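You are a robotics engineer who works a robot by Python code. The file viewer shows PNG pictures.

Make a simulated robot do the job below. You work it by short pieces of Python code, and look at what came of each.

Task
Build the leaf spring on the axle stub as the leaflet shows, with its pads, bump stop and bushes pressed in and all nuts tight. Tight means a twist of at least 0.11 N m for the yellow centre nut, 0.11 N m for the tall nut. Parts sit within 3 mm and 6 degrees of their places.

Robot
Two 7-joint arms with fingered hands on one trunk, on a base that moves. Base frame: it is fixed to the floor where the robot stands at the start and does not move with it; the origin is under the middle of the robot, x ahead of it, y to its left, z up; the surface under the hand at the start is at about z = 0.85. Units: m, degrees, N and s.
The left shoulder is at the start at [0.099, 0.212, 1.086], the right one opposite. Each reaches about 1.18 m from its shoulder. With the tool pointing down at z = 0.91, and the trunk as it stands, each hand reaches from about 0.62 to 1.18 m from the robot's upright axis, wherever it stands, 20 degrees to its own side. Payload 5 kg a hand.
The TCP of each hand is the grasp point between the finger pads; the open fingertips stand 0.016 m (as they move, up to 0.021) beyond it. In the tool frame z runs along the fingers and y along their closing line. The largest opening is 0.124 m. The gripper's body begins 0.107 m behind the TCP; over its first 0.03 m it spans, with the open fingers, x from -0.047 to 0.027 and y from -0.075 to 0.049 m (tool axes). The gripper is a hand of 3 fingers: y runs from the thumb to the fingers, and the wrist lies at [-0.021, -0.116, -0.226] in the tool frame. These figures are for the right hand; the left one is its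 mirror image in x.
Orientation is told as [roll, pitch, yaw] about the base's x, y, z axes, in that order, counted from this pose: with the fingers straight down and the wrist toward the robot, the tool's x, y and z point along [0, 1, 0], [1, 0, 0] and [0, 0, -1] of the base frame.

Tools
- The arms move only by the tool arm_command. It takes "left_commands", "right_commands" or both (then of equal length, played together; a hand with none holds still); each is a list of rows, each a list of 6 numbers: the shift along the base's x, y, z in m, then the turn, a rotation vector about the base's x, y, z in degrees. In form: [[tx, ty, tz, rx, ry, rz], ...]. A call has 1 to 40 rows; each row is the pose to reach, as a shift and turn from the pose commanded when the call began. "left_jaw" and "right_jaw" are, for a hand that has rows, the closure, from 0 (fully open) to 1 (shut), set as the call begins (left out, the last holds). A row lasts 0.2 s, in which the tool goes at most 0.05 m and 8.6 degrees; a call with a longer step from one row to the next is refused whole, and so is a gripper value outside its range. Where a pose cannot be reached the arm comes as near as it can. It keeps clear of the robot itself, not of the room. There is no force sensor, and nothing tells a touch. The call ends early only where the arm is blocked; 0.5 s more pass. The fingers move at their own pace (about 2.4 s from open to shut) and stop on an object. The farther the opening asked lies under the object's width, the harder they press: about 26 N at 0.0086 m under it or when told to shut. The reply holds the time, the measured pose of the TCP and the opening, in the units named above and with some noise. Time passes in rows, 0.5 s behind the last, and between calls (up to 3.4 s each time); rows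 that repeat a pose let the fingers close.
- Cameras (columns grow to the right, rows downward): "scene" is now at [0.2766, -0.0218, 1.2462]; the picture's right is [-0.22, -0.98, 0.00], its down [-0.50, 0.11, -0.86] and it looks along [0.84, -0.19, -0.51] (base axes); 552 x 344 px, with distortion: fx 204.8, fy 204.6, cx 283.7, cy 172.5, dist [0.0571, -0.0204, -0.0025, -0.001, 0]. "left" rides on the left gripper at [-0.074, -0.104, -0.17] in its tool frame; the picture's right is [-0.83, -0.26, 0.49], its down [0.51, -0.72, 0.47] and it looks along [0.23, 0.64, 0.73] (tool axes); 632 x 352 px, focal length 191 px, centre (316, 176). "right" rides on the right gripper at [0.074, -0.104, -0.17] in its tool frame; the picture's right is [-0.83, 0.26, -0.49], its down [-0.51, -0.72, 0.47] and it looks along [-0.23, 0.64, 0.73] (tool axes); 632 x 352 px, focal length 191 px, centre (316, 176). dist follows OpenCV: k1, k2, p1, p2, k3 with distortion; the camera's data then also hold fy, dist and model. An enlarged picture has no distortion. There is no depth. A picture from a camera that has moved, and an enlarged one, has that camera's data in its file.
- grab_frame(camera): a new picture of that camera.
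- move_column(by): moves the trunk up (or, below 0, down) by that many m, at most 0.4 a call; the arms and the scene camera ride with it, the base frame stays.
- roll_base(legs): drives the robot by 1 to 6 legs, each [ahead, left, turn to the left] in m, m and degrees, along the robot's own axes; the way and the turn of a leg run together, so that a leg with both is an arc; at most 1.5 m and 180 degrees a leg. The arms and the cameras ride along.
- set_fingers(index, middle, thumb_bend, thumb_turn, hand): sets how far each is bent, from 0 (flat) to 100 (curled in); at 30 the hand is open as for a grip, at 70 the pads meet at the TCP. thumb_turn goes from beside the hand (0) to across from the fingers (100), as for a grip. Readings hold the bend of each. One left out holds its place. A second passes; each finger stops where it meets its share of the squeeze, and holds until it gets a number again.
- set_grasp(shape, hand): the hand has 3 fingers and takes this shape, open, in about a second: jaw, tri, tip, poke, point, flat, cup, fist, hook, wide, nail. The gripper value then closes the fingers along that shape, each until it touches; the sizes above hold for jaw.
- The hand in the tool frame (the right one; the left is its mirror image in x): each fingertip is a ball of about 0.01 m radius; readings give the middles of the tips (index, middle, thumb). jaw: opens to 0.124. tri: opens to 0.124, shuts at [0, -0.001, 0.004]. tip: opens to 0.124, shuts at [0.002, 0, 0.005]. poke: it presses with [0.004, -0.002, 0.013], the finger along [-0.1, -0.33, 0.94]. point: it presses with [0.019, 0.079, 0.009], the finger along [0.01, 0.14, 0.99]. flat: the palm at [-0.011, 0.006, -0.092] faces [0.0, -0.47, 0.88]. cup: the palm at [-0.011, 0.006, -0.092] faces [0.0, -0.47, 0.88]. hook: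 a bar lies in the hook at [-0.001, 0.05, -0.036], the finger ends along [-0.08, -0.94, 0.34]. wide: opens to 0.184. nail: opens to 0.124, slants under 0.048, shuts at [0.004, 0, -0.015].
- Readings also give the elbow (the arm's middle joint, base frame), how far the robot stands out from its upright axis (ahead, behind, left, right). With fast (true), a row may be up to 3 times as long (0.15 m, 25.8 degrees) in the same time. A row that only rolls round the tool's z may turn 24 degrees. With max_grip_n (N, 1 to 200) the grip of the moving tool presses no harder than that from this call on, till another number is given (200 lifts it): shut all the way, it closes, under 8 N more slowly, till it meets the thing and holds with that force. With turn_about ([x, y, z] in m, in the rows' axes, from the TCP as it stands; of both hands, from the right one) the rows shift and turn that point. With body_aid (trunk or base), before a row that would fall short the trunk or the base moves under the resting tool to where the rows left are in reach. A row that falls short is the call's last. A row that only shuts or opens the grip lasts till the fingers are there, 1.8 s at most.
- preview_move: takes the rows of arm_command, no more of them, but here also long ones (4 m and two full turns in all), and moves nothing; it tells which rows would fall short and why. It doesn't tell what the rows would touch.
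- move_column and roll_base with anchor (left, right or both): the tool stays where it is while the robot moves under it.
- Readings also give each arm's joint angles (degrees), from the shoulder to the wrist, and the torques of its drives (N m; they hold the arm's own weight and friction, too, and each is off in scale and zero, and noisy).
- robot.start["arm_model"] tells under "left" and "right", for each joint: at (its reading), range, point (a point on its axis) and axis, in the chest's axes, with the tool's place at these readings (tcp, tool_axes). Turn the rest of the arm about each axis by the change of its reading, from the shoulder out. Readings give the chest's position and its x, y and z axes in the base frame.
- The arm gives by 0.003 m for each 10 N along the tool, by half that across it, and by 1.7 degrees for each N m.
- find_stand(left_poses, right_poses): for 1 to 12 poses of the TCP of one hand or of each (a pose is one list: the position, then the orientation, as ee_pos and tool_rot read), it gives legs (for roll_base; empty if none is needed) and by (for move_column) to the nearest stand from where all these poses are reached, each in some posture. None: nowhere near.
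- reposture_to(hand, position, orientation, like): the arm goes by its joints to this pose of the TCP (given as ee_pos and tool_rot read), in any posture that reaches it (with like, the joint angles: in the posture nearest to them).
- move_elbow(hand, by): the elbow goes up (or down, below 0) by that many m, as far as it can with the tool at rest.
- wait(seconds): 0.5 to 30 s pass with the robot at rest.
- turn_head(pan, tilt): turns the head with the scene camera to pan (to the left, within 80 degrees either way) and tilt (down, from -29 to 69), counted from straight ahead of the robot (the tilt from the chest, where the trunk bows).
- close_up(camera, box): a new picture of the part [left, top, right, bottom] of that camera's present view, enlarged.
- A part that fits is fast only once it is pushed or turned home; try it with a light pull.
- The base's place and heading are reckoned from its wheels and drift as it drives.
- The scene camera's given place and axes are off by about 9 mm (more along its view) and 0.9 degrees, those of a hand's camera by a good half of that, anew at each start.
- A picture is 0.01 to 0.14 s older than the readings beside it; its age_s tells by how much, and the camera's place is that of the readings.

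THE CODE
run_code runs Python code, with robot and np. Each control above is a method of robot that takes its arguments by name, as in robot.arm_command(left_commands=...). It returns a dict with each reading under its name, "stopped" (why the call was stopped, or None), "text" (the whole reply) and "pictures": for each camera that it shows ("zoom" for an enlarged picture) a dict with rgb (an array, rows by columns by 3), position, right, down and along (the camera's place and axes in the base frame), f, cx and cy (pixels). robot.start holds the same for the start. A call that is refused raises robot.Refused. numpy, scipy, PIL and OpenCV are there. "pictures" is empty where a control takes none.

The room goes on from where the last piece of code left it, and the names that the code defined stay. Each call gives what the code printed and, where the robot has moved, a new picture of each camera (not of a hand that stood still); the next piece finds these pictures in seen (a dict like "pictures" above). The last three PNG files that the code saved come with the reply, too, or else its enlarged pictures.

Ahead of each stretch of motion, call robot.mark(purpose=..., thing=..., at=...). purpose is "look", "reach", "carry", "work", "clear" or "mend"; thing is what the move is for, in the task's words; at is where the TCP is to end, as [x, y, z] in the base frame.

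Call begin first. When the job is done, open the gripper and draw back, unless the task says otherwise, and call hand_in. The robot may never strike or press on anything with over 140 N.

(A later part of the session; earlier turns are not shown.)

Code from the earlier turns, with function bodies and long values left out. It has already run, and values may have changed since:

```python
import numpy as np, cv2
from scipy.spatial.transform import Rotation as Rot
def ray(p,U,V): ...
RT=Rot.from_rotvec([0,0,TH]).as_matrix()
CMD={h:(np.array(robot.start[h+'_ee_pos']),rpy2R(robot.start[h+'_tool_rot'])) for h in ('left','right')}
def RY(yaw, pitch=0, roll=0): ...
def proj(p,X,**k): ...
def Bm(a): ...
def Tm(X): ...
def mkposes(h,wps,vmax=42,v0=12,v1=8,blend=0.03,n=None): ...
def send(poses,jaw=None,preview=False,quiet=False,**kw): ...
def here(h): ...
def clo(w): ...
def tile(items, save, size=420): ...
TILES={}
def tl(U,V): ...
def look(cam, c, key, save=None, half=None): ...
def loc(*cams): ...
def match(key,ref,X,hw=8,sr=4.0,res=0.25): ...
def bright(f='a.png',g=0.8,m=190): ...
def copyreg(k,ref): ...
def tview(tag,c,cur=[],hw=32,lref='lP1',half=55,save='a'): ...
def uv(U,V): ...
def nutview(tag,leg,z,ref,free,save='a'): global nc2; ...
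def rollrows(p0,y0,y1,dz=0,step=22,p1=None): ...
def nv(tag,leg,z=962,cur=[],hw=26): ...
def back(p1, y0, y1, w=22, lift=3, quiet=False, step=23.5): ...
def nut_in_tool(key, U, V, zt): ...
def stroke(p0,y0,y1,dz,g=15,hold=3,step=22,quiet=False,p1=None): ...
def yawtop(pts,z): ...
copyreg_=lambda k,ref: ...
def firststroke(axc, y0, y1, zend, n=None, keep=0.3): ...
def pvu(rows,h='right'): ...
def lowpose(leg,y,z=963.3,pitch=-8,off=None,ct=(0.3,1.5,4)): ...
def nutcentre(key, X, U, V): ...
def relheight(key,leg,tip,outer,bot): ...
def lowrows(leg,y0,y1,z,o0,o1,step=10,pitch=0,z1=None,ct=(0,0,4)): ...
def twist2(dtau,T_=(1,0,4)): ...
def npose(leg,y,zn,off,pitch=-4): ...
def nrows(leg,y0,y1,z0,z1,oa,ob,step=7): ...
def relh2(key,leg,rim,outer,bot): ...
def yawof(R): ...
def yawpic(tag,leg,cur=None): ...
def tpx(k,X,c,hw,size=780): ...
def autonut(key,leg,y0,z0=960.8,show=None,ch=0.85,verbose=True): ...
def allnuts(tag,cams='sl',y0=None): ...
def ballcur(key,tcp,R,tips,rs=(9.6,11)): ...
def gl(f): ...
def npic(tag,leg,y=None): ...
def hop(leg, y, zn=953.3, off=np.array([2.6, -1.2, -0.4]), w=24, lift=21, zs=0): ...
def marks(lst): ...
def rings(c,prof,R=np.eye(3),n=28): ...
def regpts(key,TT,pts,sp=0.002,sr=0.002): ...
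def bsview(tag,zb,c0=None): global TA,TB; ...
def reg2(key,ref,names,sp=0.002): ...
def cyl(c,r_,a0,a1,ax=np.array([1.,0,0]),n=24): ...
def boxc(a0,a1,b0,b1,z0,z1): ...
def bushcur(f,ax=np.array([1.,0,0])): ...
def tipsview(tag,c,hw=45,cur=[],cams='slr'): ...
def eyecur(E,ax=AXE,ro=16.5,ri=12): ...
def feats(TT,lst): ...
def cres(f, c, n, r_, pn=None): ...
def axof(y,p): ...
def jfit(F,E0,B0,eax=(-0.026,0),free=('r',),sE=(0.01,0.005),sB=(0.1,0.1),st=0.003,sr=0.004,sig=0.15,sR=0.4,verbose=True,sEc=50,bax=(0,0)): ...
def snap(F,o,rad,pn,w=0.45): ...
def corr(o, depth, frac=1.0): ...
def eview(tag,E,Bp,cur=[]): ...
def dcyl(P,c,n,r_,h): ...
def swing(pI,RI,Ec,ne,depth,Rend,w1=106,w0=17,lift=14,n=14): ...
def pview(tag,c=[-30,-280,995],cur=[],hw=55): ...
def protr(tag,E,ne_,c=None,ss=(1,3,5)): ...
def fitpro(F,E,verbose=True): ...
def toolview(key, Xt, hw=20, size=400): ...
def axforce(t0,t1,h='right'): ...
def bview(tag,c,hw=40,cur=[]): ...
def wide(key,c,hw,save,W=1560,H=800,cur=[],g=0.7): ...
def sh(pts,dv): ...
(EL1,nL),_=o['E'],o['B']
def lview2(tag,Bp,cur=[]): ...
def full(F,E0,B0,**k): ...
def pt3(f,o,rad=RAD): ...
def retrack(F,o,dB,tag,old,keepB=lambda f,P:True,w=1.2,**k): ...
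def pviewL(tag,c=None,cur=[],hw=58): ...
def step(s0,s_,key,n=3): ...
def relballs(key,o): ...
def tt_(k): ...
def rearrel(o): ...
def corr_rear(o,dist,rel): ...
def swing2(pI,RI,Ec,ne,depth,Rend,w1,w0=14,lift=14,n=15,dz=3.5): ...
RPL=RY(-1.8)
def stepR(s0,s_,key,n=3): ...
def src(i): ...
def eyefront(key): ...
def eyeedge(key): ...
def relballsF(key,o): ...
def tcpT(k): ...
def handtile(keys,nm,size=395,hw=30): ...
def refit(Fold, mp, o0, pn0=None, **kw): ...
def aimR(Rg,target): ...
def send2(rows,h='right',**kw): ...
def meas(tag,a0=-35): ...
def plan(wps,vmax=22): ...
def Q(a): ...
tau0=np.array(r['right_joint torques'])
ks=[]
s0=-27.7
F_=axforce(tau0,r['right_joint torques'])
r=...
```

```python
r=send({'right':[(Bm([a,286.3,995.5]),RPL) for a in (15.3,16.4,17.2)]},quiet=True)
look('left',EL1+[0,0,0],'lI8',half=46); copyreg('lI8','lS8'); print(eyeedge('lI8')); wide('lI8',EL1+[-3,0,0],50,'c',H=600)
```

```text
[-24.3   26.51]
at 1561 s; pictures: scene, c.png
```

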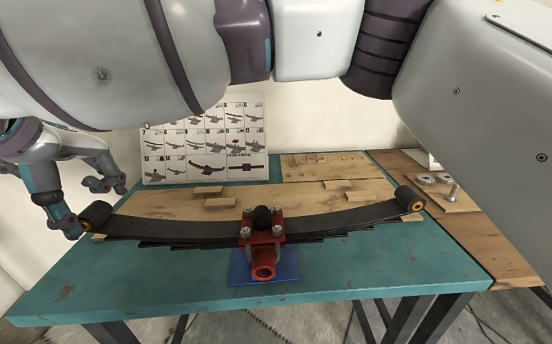

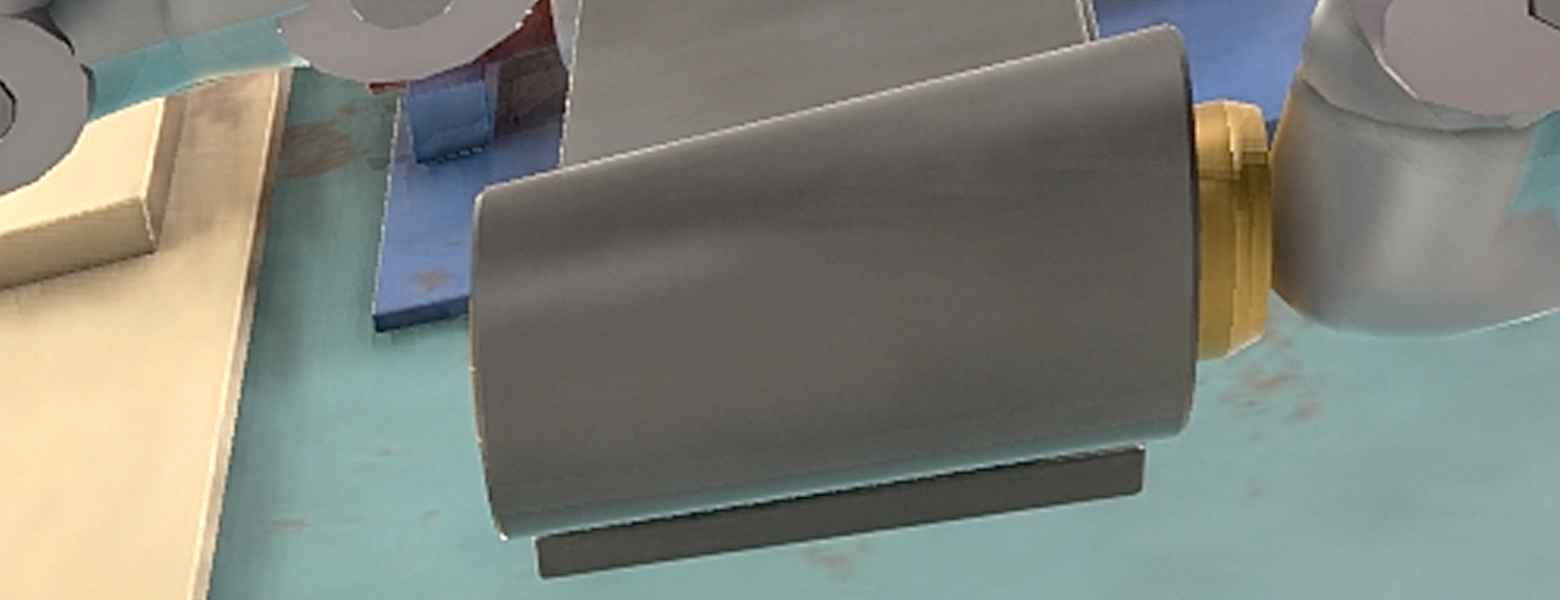

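```python
r=send({'right':[(Bm([a,286.3,995.5]),RPL) for a in (17.9,18.6)]},quiet=True)
look('left',EL1+[0,0,0],'lI9',half=46); copyreg('lI9','lS8'); print(eyeedge('lI9')); wide('lI9',EL1+[-3,0,0],50,'c',H=600)
```

```text
[-24.06  20.96]
at 1561 s; pictures: scene, c.png
```

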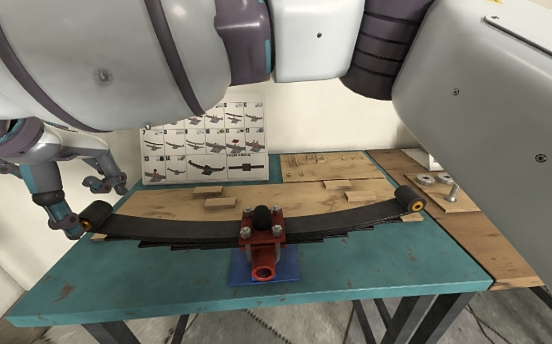

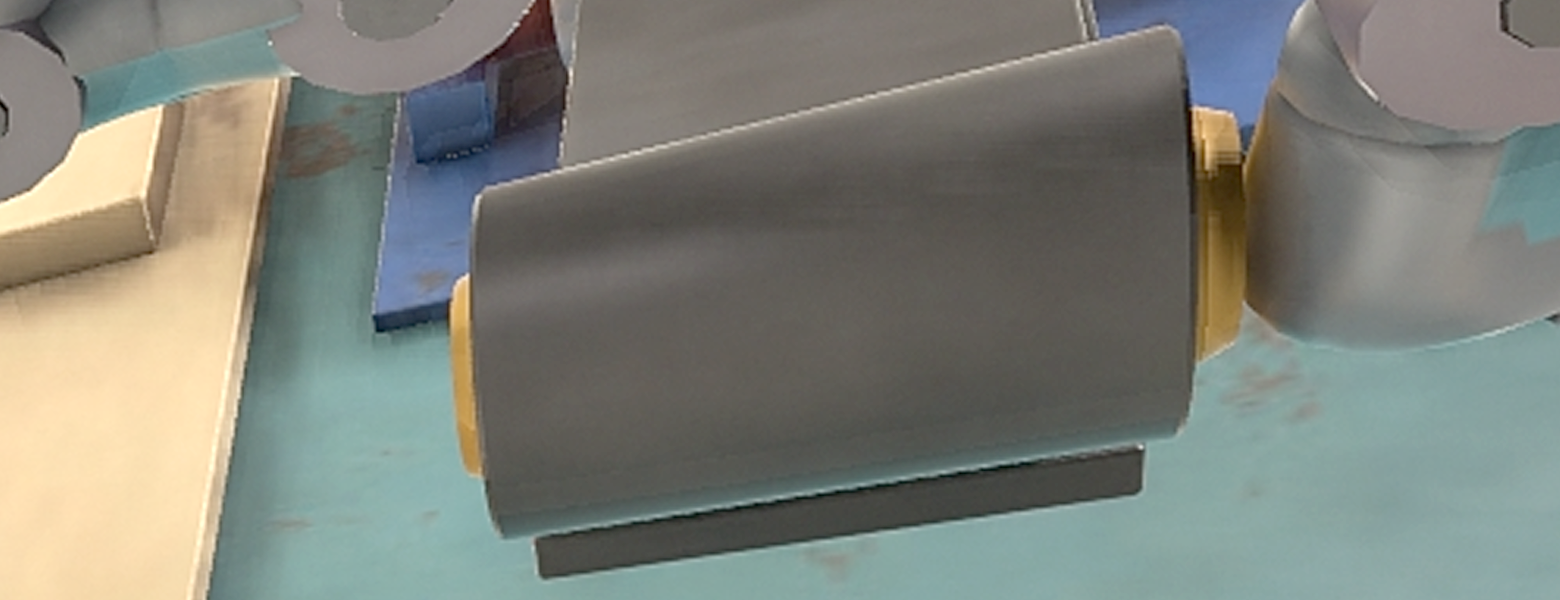

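```python
pEnd=np.array([-130,120,1110])
robot.mark(purpose='clear',thing='leaf spring',at=list(Bm(pEnd)))
pc,Rc=here('right'); pl,Rl=here('left')
rowsR=mkposes('right',[(Bm([4,286.3,997]),RPL),(Bm([2,286,1050]),RPL),(Bm([-50,240,1095]),RY(5)),(Bm(pEnd),RY(15))],36,5,8,0.012)
print(len(rowsR),[Tm(p).round(0).tolist() for p,R in rowsR[:6]])
r=send({'right':rowsR},preview=True)
if 'every row' in r['text']:
    r=send({'right':rowsR,'left':[CMD['left']]},jaw={'right':0.0,'left':0.0})
    loc('scene'); look('scene',[0,285,992],'sJ1',half=26); look('scene',[0,-285,992],'sJ2',half=26); look('left',EL1,'lJ0',half=46); copyreg('lJ0','lS8')
    cur=eyecur(np.array([0,285,991.5]),axof(0,0),ro=17)[:2]+eyecur(np.array([0,-284,993.5]),axof(0,0),ro=17)[:2]
    tile([('sJ1',[0,285,992],38,cur),('sJ2',[0,-285,992],38,cur)],'a',size=780); bright('a.png',0.7); TA=dict(TILES)
    wide('lJ0',EL1+[-3,0,0],50,'c',H=600)
```

```text
12 [[14.0, 286.0, 996.0], [5.0, 286.0, 1001.0], [3.0, 286.0, 1022.0], [-2.0, 283.0, 1052.0], [-24.0, 263.0, 1072.0], [-46.0, 243.0, 1091.0]]
12 rows: every row is in reach
right fingertips at the last pose, as now bent (base frame): [[0.645, 0.157, 1.106], [0.584, 0.153, 1.168], [0.534, 0.173, 1.108]]
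clock 1564.2 stopped None
right T [-128.7  122.  1113.4] rpy [ 0.4 -0.3 14.8] w 0.1109 tip bend [31.0, 93.0, 33.0, 97.0] 
   tips [[0.0006, 0.0714, 0.0026], [-0.0138, -0.0049, -0.0564], [0.0002, -0.0724, 0.0016]] 
   q [155.5, 16.7, -73.3, 128.4, 90.1, -96.9, 98.3] tau [26.45, 0.79, 12.97, -10.23, -1.12, -0.19, 0.09] elbow [-0.072 -0.34   1.309]
left T [ 142.3  466.5 1031.6] rpy [  0.  -15.2 -50. ] w 0.1165 jaw bend [30.0, 30.0, 34.0, 97.0] 
   tips [[-0.008, 0.0718, 0.0042], [0.016, 0.0718, 0.0053], [-0.0001, -0.0715, 0.0019]] 
   q [-23.1, 97.3, 73.6, 93.6, 128.2, -62.6, -42.9] tau [22.91, 17.19, 15.81, -0.69, 0.96, 1.09, 0.26] elbow [-0.377  0.658  1.115]
autoreg [('scene', 46)]
at 1565 s; pictures: scene, right, left, a.png, c.png
```

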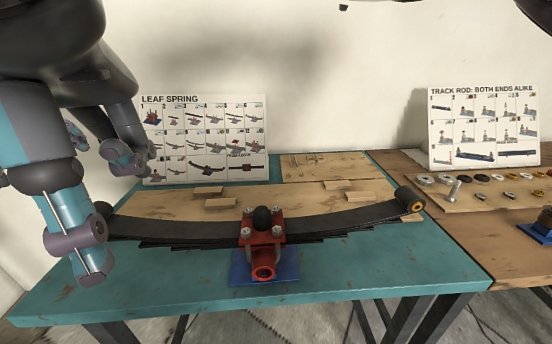

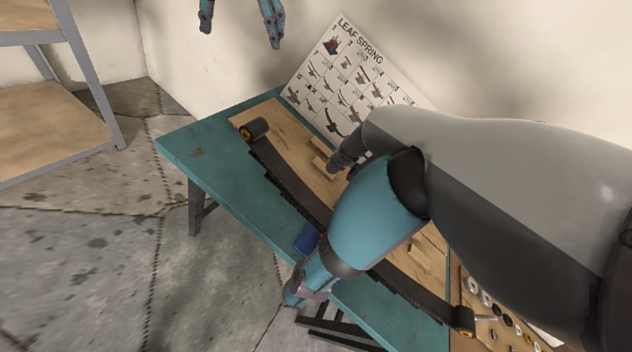

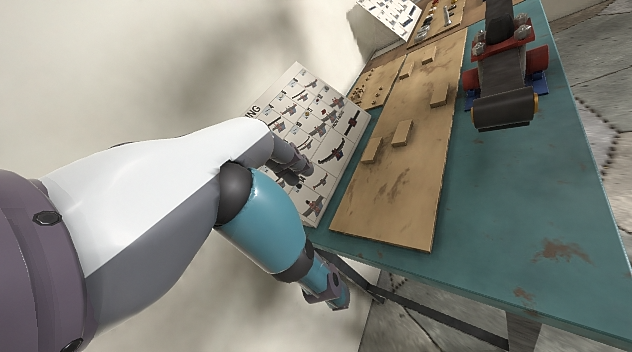

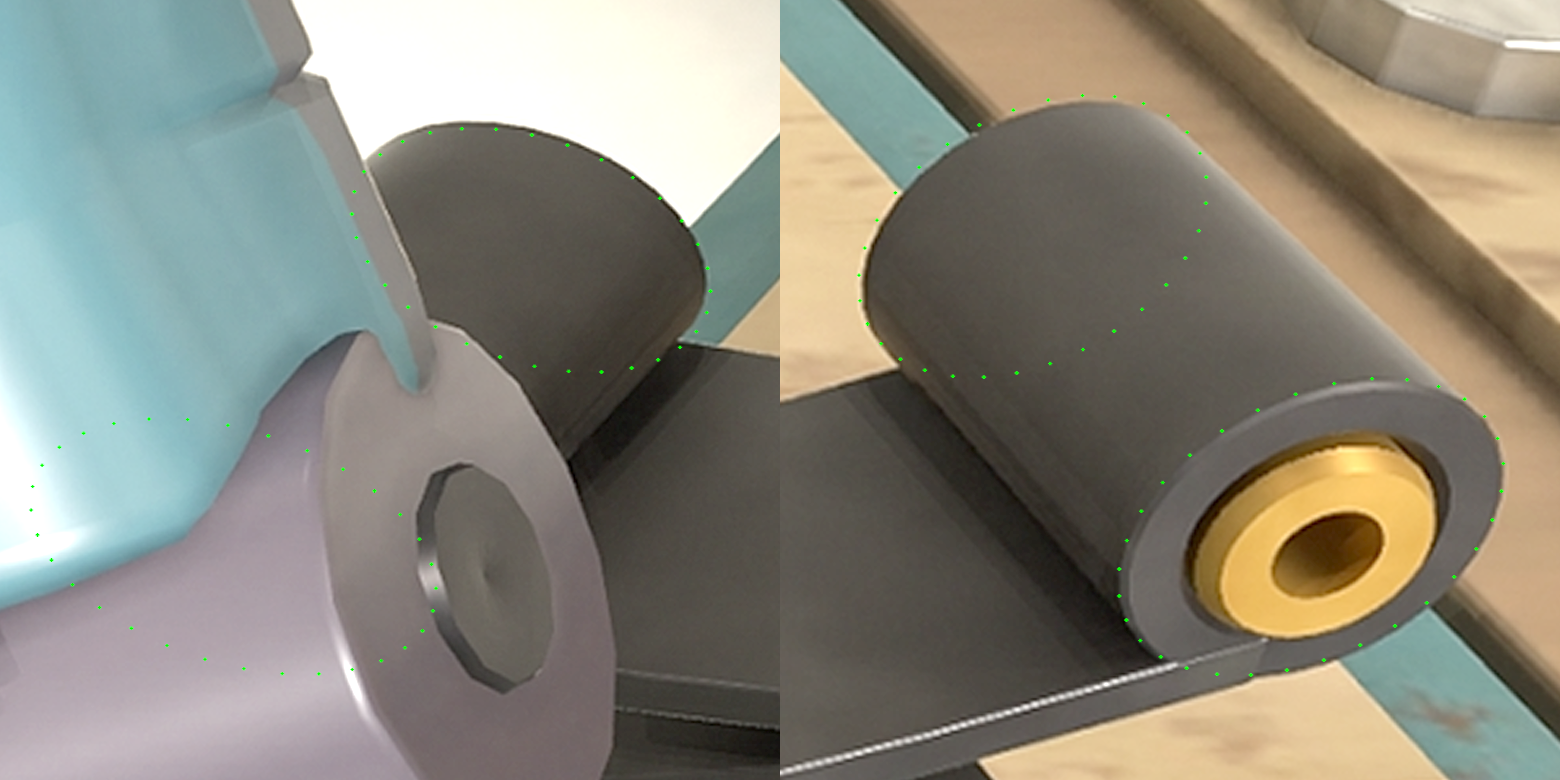

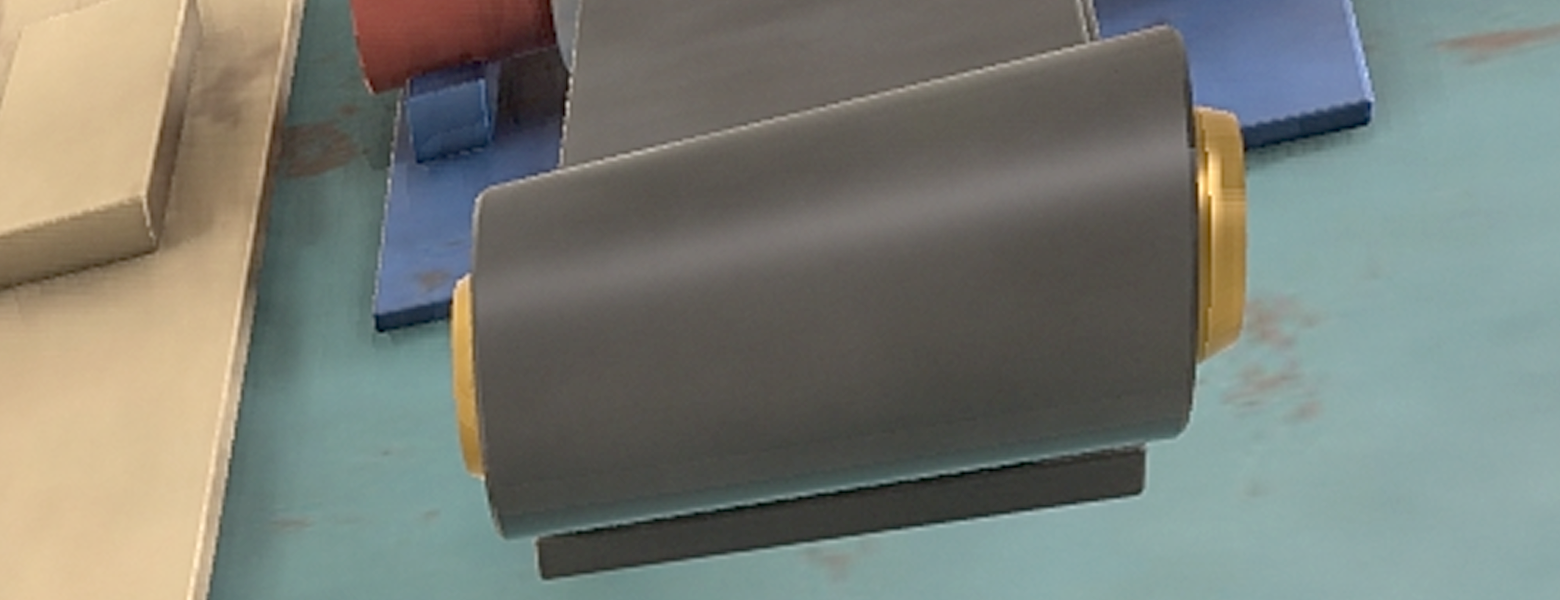

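```python
ER_=np.array([0,-284,993.5])
look('right',ER_,'rJ2',half=30); look('scene',[0,0,900],'sJ3',half=42); look('scene',[0,-180,945],'sJ4',half=60); look('scene',[0,150,940],'sJ5',half=60); look('right',[0,190,945],'rJ5',half=70)
tile([('sZ3',ER_,38,[]),('sJ2',ER_,38,[]),('rJ2',ER_,38,[])],'a',size=520); bright('a.png',0.7)
tile([('sZ1',[0,0,925],75,[]),('sJ3',[0,0,925],75,[])],'b',size=780); bright('b.png',0.7)
tile([('rJ5',[0,180,945],130,[]),('sJ4',[0,-180,945],130,[])],'c',size=780); bright('c.png',0.6)
```

```text
at 1568 s; pictures: a.png, b.png, c.png
```

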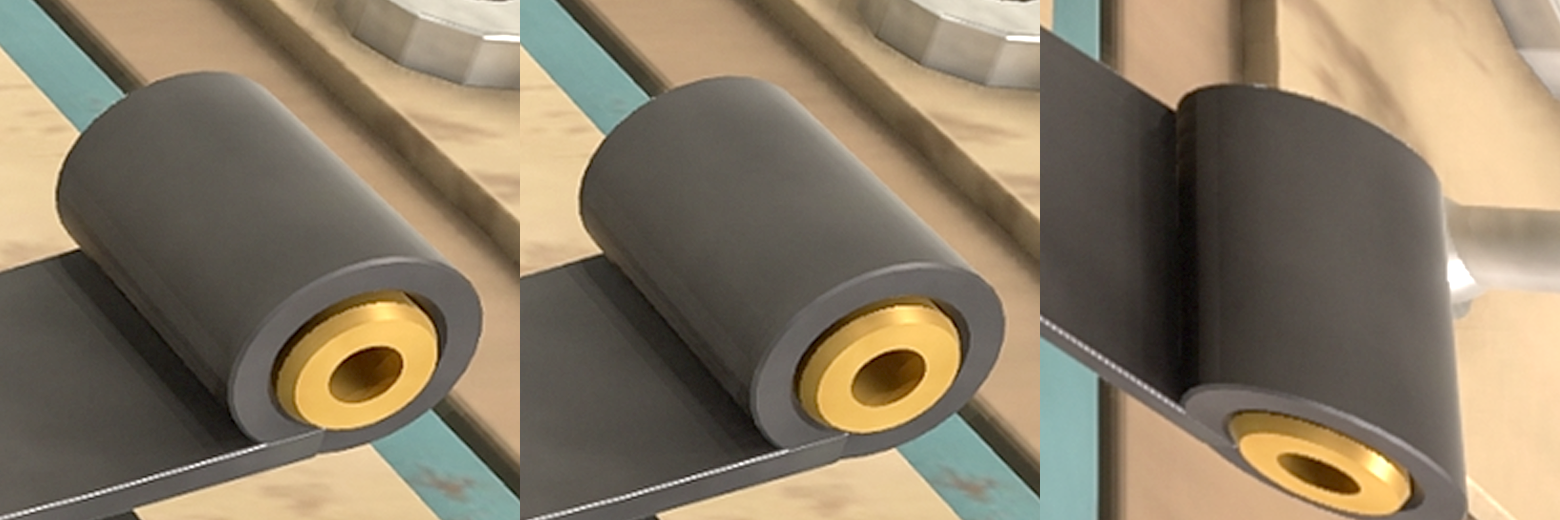

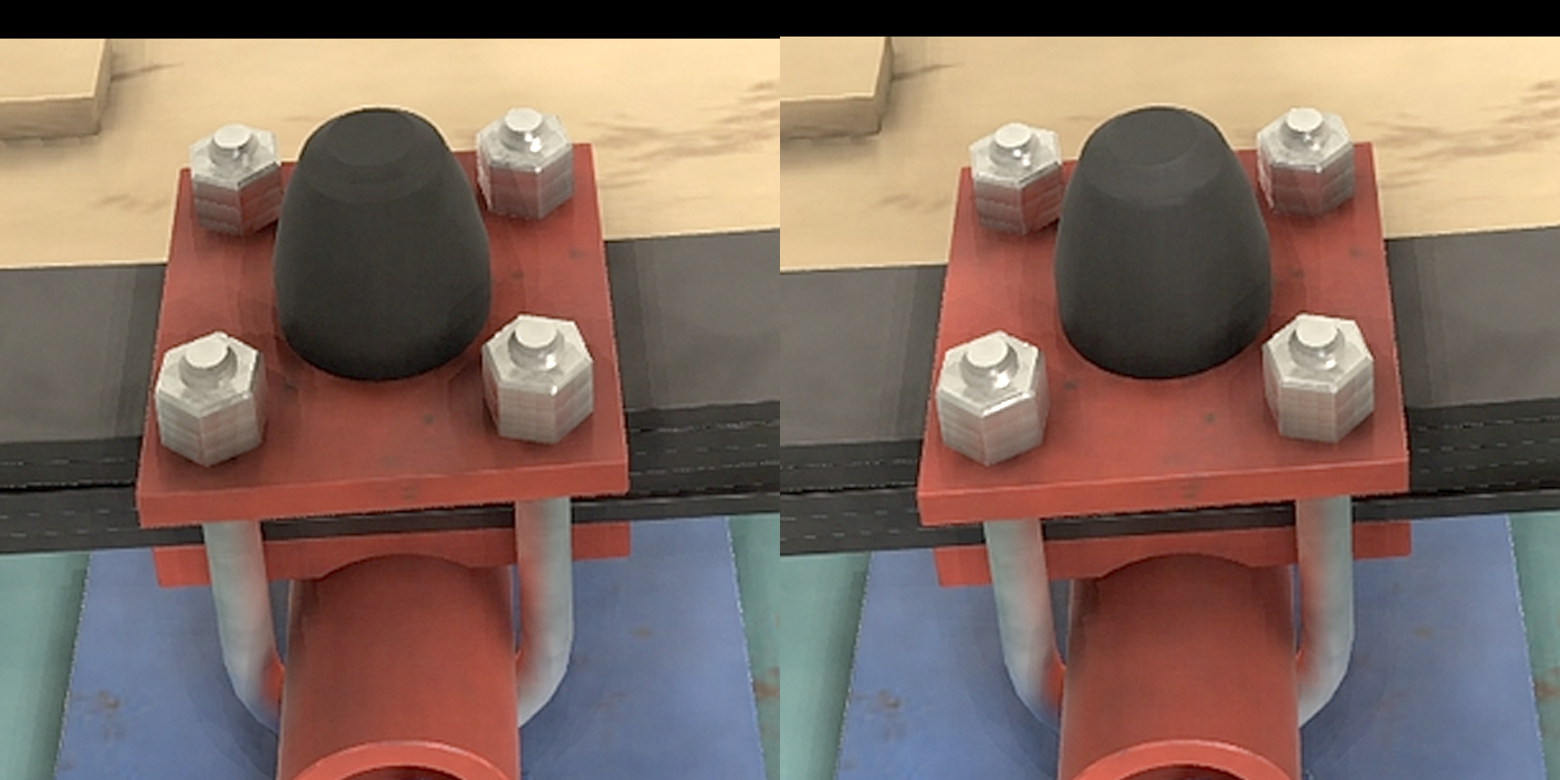

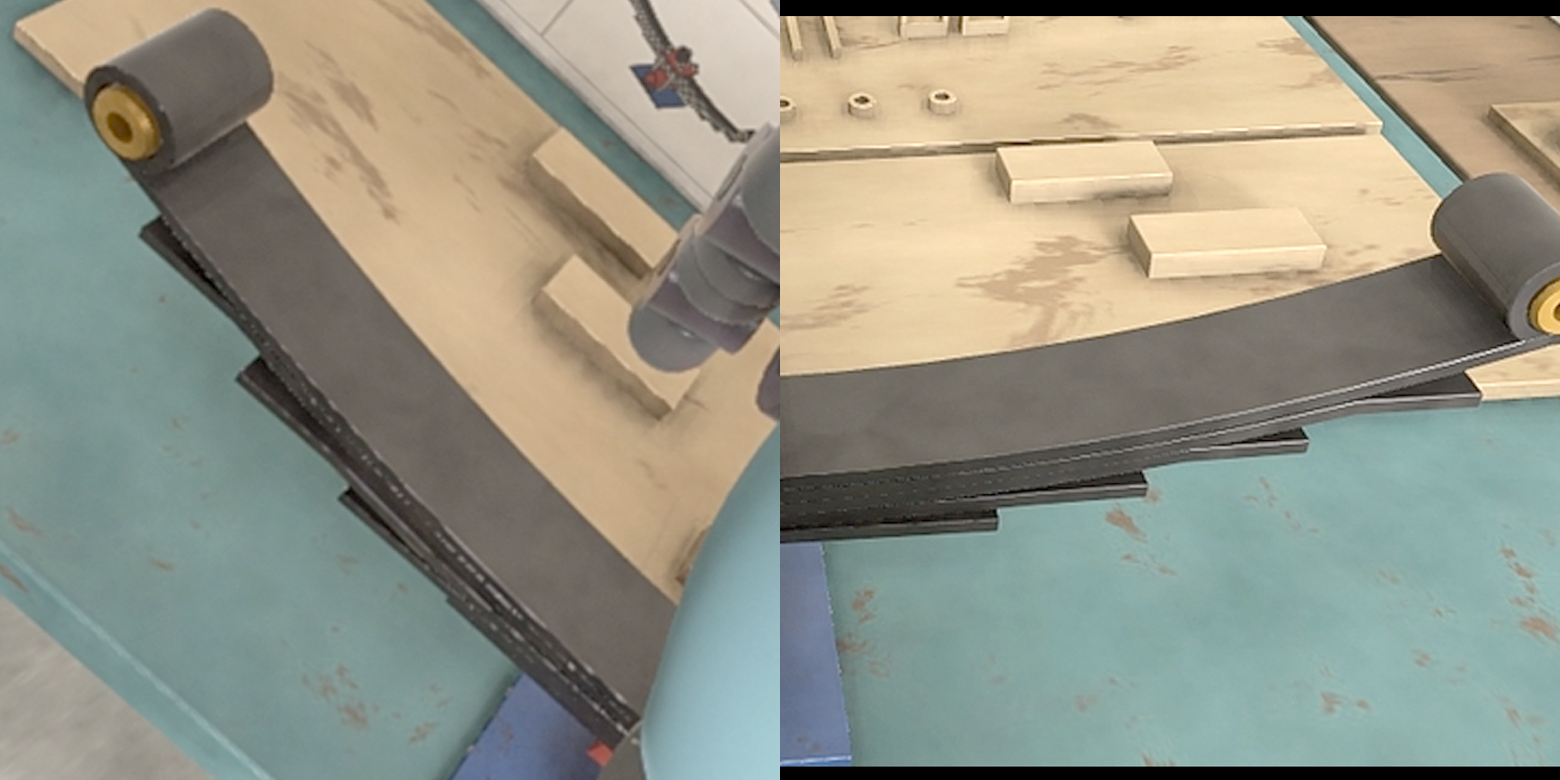

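```python
look('scene',[-22,160,930],'sK1',half=46); look('scene',[-22,-185,935],'sK2',half=52); look('right',[-22,180,935],'rK1',half=62); look('right',[-22,-180,935],'rK2',half=52); look('left',[0,180,935],'lK1',half=50); copyreg('lK1','lS8')
tile([('sK1',[-22,165,930],85,[]),('sK2',[-22,-180,935],100,[])],'a',size=780); bright('a.png',0.5); TA=dict(TILES)
tile([('rK1',[-22,180,935],100,[]),('rK2',[-22,-180,935],100,[])],'b',size=780); bright('b.png',0.5); TB=dict(TILES)
tile([('lK1',[0,200,950],45,[])],'c',size=900); bright('c.png',0.5)
```

```text
at 1571 s; pictures: a.png, b.png, c.png
```

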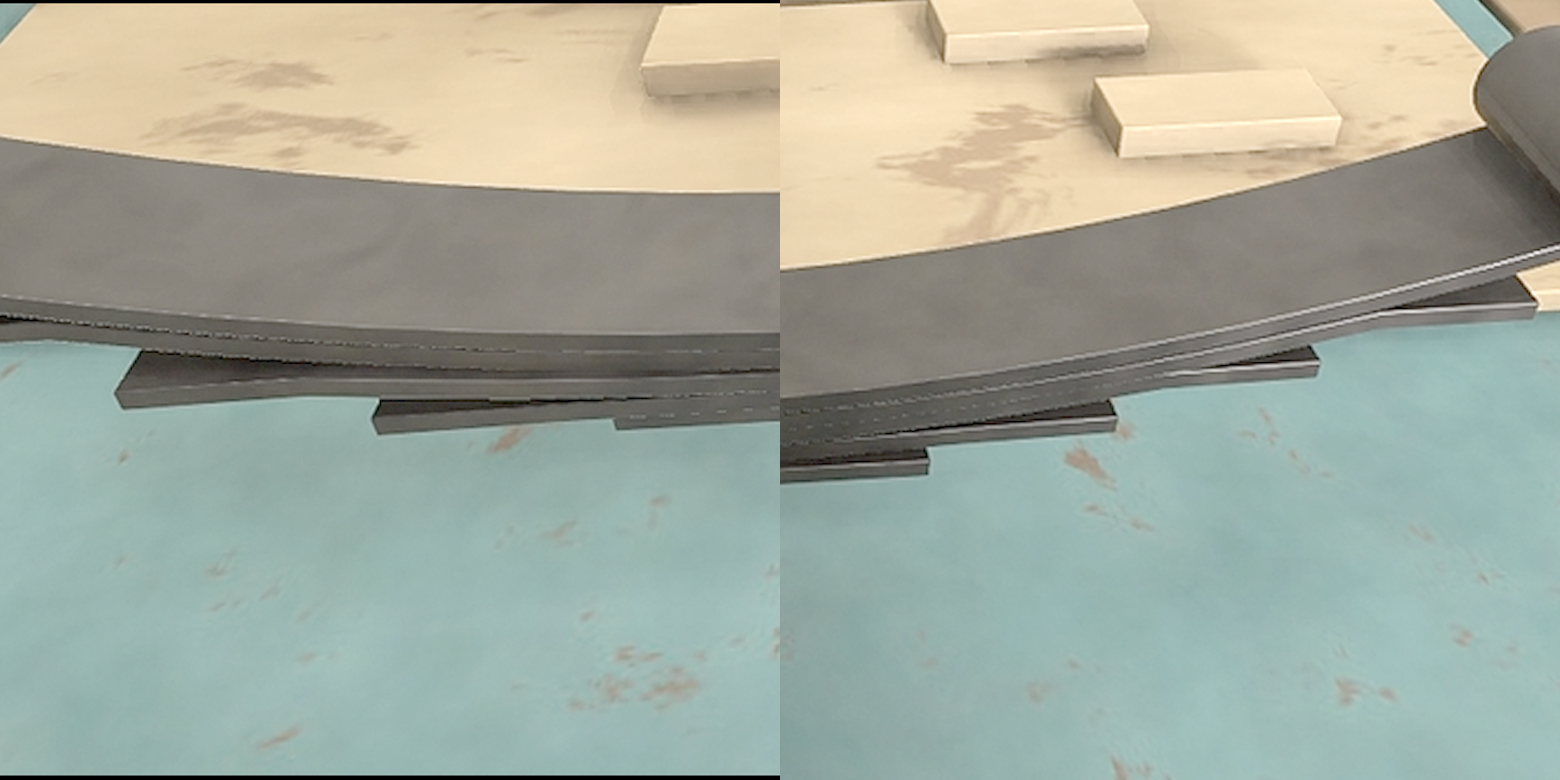

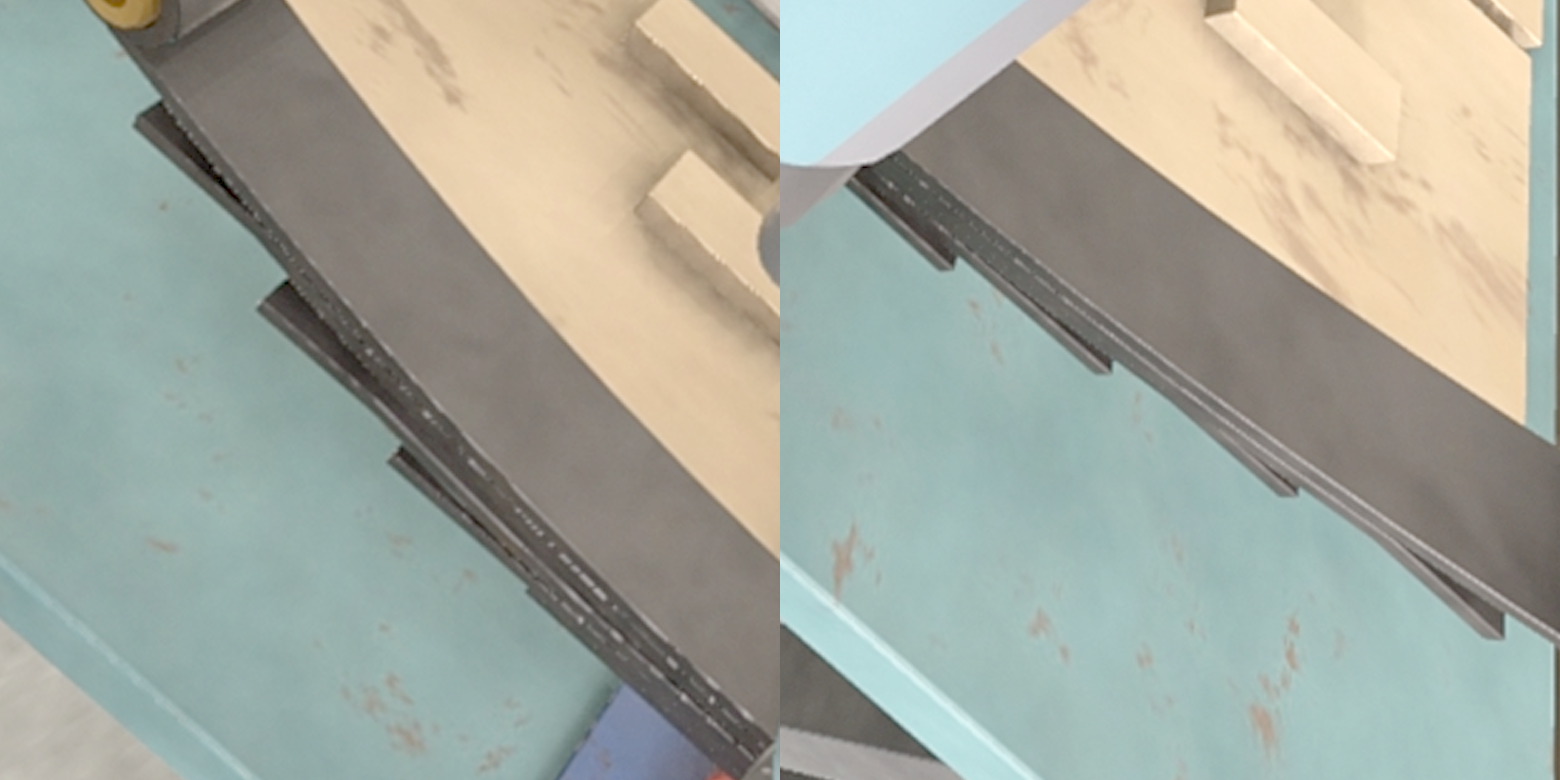

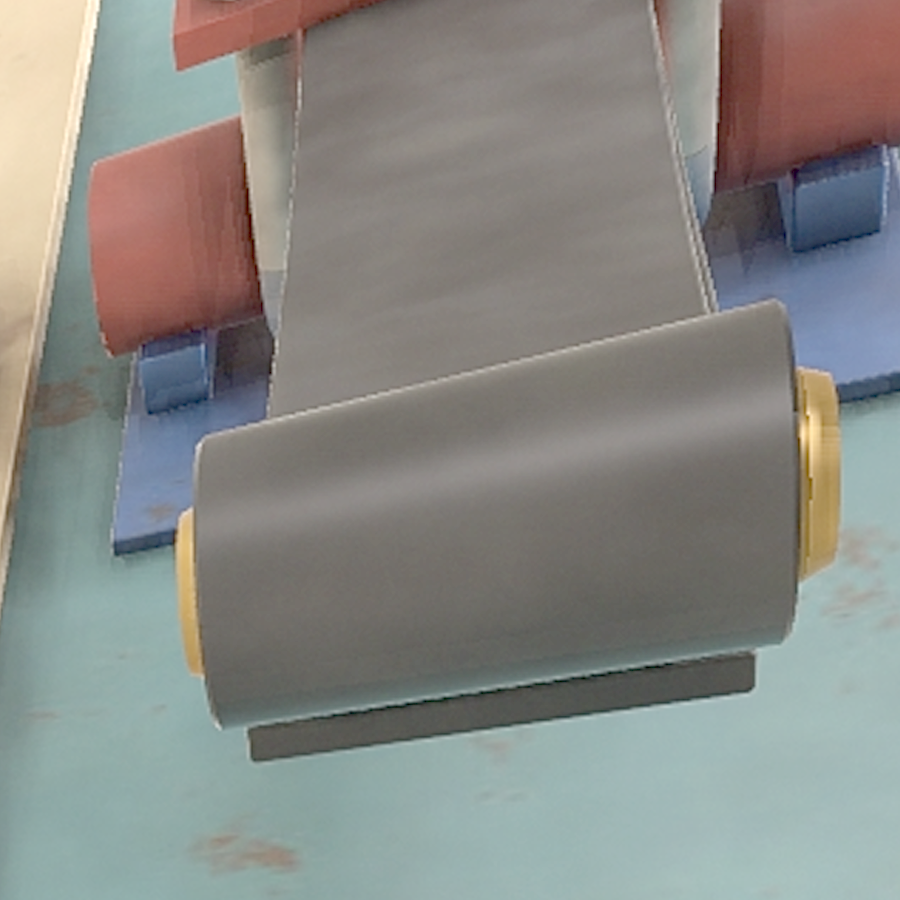

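```python
from scipy.optimize import least_squares
obs=[]
for TT_,lst in ((TA,[(3,1,124,409),(2,1,379,434),(1,1,617,430),(1,-1,928,474),(2,-1,1116,431),(3,-1,1319,377),(4,-1,1535,317)]),(TB,[(4,1,134,126),(3,1,257,310),(2,1,387,464),(1,1,525,593),(1,-1,941,270),(2,-1,1098,374),(3,-1,1283,496),(4,-1,1487,640)])):
    TILES.update(TT_)
    for L_,s_,U_,V_ in lst:
        k,u,v=tl(U_,V_); C_,d_=ray(k,u,v); obs.append((L_,s_,k[0],Tm(C_),RT.T@d_/np.linalg.norm(d_)))
def corner(x,L_,s_):
    yaw,hl,z=x[3*(L_-1):3*L_]; c,s=np.cos(yaw),np.sin(yaw); a,b=-22,s_*hl
    return np.array([c*a-s*b+x[18],s*a+c*b+x[19],z])
def res(x):
    out=[]
    for L_,s_,cam,C_,d_ in obs:
        if cam=='r': C_=C_+x[12:15]; d_=Rot.from_rotvec(x[15:18]).apply(d_)
        v=corner(x,L_,s_)-C_; out+=list((v-d_*(v@d_))/0.4)
    return np.r_[out,x[12:15]/4,x[15:18]/0.006,x[18:20]/0.7]
x0=np.r_[0,110,915,0,160,920,0,210,935,0,260,950,np.zeros(8)]
s=least_squares(res,x0); x=s.x; cov=np.linalg.inv(s.jac.T@s.jac); sd=np.sqrt(np.diag(cov))
for L_ in range(1,5): print('L%d yaw %.2f +-%.2f deg, half %.1f z %.1f, end off %.1f mm'%(L_,np.degrees(x[3*L_-3]),np.degrees(sd[3*L_-3]),x[3*L_-2],x[3*L_-1],-x[3*L_-3]*x[3*L_-2]))
print(x[12:].round(3),np.abs(s.fun).max())
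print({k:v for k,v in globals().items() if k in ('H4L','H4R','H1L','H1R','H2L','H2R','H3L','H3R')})
```

```text
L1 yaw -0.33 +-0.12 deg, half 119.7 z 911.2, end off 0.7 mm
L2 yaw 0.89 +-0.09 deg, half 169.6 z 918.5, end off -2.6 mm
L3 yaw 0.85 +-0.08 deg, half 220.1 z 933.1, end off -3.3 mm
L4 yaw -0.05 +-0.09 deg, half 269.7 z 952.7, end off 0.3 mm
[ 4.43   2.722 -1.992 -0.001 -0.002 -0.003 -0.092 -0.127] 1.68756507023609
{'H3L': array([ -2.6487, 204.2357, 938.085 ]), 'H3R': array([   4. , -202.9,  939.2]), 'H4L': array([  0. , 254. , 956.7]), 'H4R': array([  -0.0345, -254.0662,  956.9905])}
at 1571 s; pictures: none, as the robot has not moved
```

```python
pT=np.array([13.0,210.3,937.8])
robot.mark(purpose='work',thing='square the third leaf on the axle stub',at=list(Bm(pT+[7,0,0])))
rows_=mkposes('right',[(Bm([0,205,1020]),RY(0)),(Bm([6,210.3,965]),RPL),(Bm([8,210.3,940]),RPL),(Bm(pT),RPL)],34,8,4,0.015)
if pvu(rows_+[(Bm(pT+[8,0,0]),RPL)]):
    r=send({'right':rows_},jaw={'right':clo(92)},max_grip_n=30); tau0=np.array(r['right_joint torques'])
    loc('scene'); look('scene',[-25,205,938],'sL0',half=30); look('scene',[-22,-185,935],'sL0r',half=52); look('right',[-25,208,938],'rL0',half=50); look('left',[0,230,960],'lL0',half=52); copyreg('lL0','lS8')
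    tile([(k,[-26,208,938],32,[]) for k in ('sL0','rL0','lL0')],'a',size=530); bright('a.png',0.55)
```

```text
12 every row is in reach
clock 1573.4 stopped None
right T [ 14.1 212.1 939.5] rpy [ 0.2  0.1 -2.1] w 0.0908 tip bend [40.0, 93.0, 41.0, 99.0] 
   tips [[0.0001, 0.0553, 0.0055], [-0.0138, -0.0049, -0.0564], [0.0003, -0.0571, 0.0028]] 
   q [145.2, 4.5, -93.6, 112.1, 71.3, -93.0, 109.0] tau [33.42, 4.37, 16.16, -4.89, -1.16, -0.33, 0.11] elbow [-0.022 -0.237  1.222]
autoreg [('scene', 23)]
at 1574 s; pictures: scene, right, a.png
```

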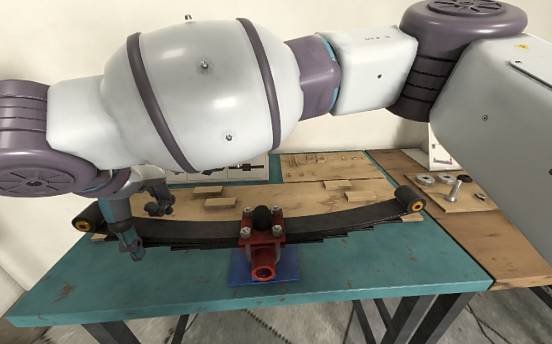

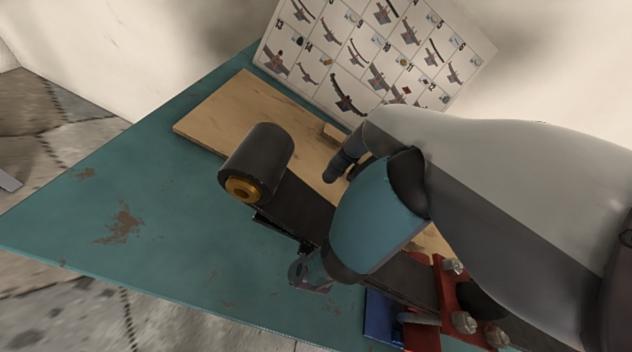

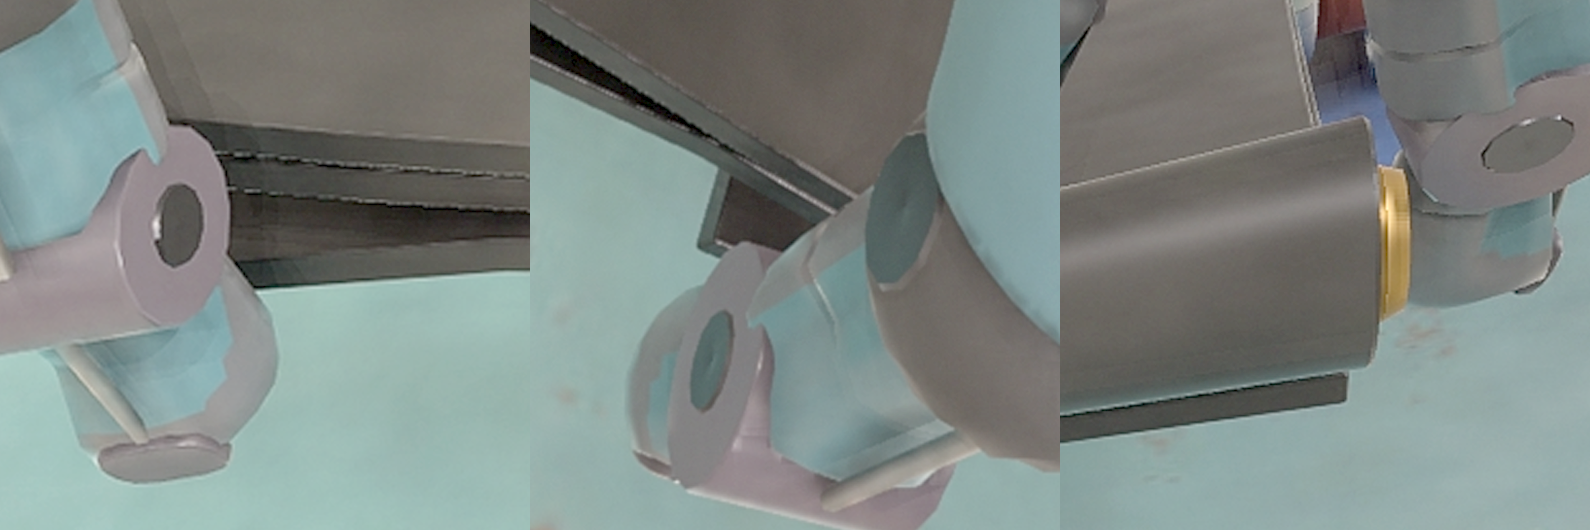

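```python
def endshift(k0,k1):
    out=[]
    for nm,P_ in (('L1',[-22,-119.7,913]),('L2',[-19.4,-169.6,921]),('L3',[-18.7,-220.1,935.5]),('L4',[-22,-269.7,955]),('ref',[140,-250,865])):
        m=match(k1,k0,Bm(P_),hw=9)
        if not m: out.append((nm,None)); continue
        u0=proj(k1,Bm(P_)); e=proj(k1,Bm(np.array(P_)+[1,0,0]))-u0; d_=np.array(m[0])-u0
        out.append((nm,round(float(np.ravel(d_)@np.ravel(e)/(np.ravel(e)@np.ravel(e))),2),round(float(m[1]),2)))
    return out
r=send({'right':[(Bm([a,210.3,937.8]),RPL) for a in (15,17,18.5,19.5,20.2)]},quiet=True); print(round(axforce(tau0,r['right_joint torques']),1),r['right_joint torques'],Tm(r['right_ee_pos']).round(1),r['right_fingertips'][2])
look('scene',[-22,-185,935],'sL1r',half=52); copyreg('sL1r','sL0r'); look('right',[-25,208,938],'rL1',half=50); look('left',[0,250,975],'lL1',half=52); copyreg('lL1','lS8')
try: print(endshift('sL0r','sL1r'))
except Exception as e: print(e)
print(eyeedge('lL1'))
tile([('rL1',[-26,208,938],32,[]),('lL1',[-26,208,938],32,[])],'a',size=600); bright('a.png',0.55)
```

```text
1.5 [34.49, 5.26, 15.88, -6.54, -1.24, -0.67, 0.05] [ 20.2 210.8 940.1] [0.0006, -0.0586, 0.0038]
[('L1', 0.15, 0.99), ('L2', 0.15, 0.99), ('L3', 0.11, 0.99), ('L4', 0.1, 0.99), ('ref', -0.14, 0.99)]
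[-23.92  21.18]
at 1578 s; pictures: scene, right, a.png
```

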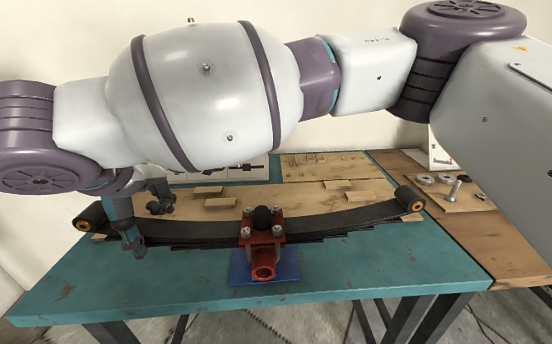

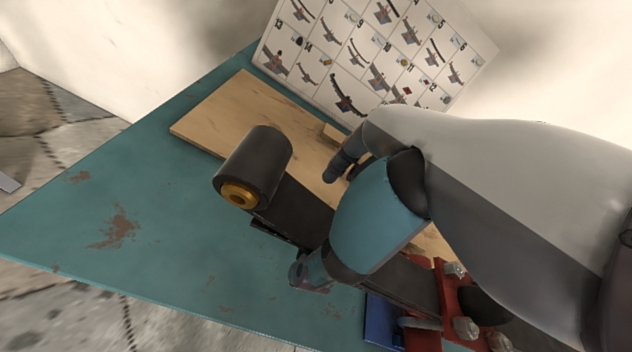

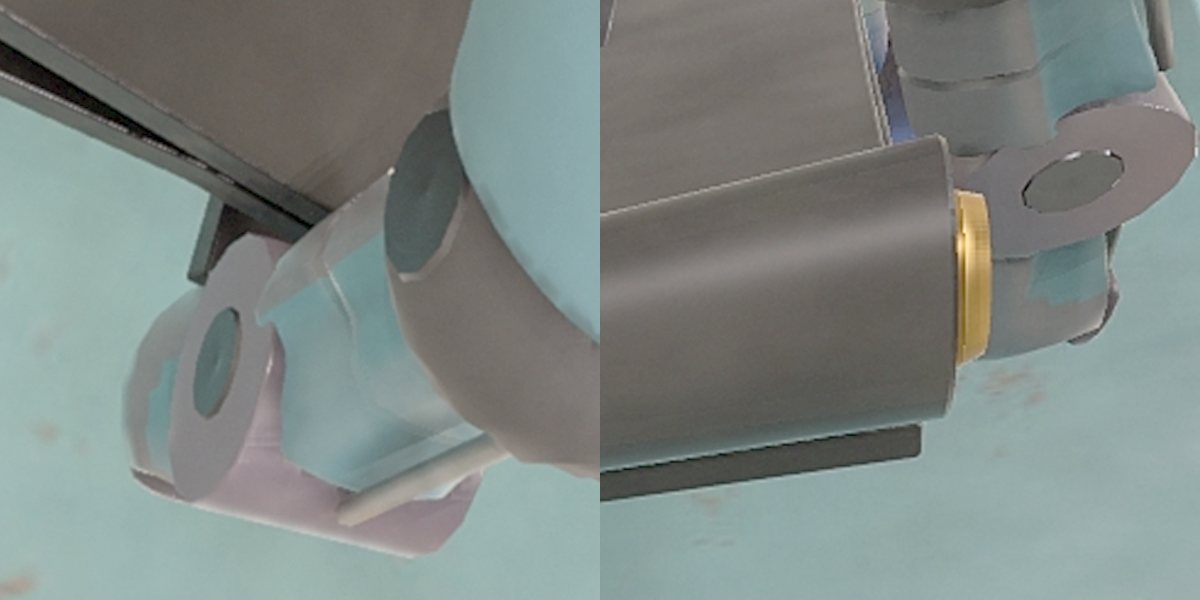

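```python
def pushT(a0,a1,tag,hold=3):
    r=send({'right':[(Bm([a,210.3,937.5]),RPL) for a in list(np.linspace(a0,a1,4)[1:])+[a1]*hold]},quiet=True); print(round(axforce(tau0,r['right_joint torques']),1),r['right_joint torques'],Tm(r['right_ee_pos']).round(1),r['right_fingertips'][2])
    look('scene',[-22,-185,935],'s'+tag,half=52); copyreg('s'+tag,'sL0r'); look('left',[0,250,975],'l'+tag,half=52); copyreg('l'+tag,'lS8')
    print(endshift('sL0r','s'+tag),eyeedge('l'+tag)[0])
pushT(20.2,22.7,'L2')
```

```text
4.5 [35.31, 6.31, 15.51, -7.24, -2.0, -0.75, 0.26] [ 19.8 212.2 938.9] [0.0006, -0.0586, 0.0038]
[('L1', 0.25, 0.99), ('L2', 0.22, 0.99), ('L3', 0.13, 0.99), ('L4', 0.17, 0.99), ('ref', -0.17, 0.99)] -23.49
at 1582 s; pictures: scene, 4577_zoom.png, 4579_zoom.png
```

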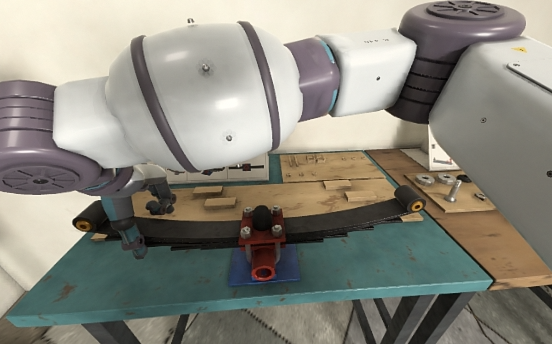

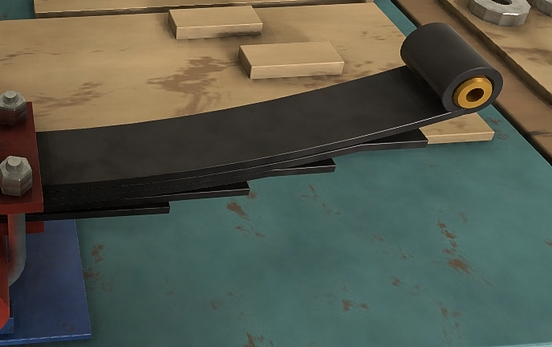

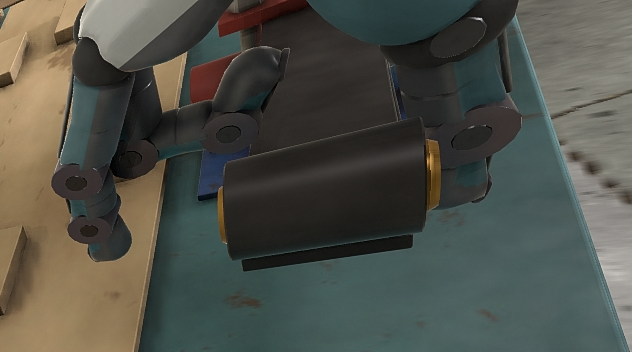

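```python
wide('lL0',EL1+[-8,0,0],50,'a',H=600); wide('lL2',EL1+[-8,0,0],50,'b',H=600)
look('scene',[-25,205,938],'sL2',half=30); copyreg('sL2','sL0'); look('right',[-25,208,938],'rL2',half=50)
tile([(k,[-24,195,940],36,[]) for k in ('sL0','sL2')]+[('rL2',[-26,215,938],26,[])],'c',size=530); bright('c.png',0.5)
```

```text
at 1585 s; pictures: a.png, b.png, c.png
```

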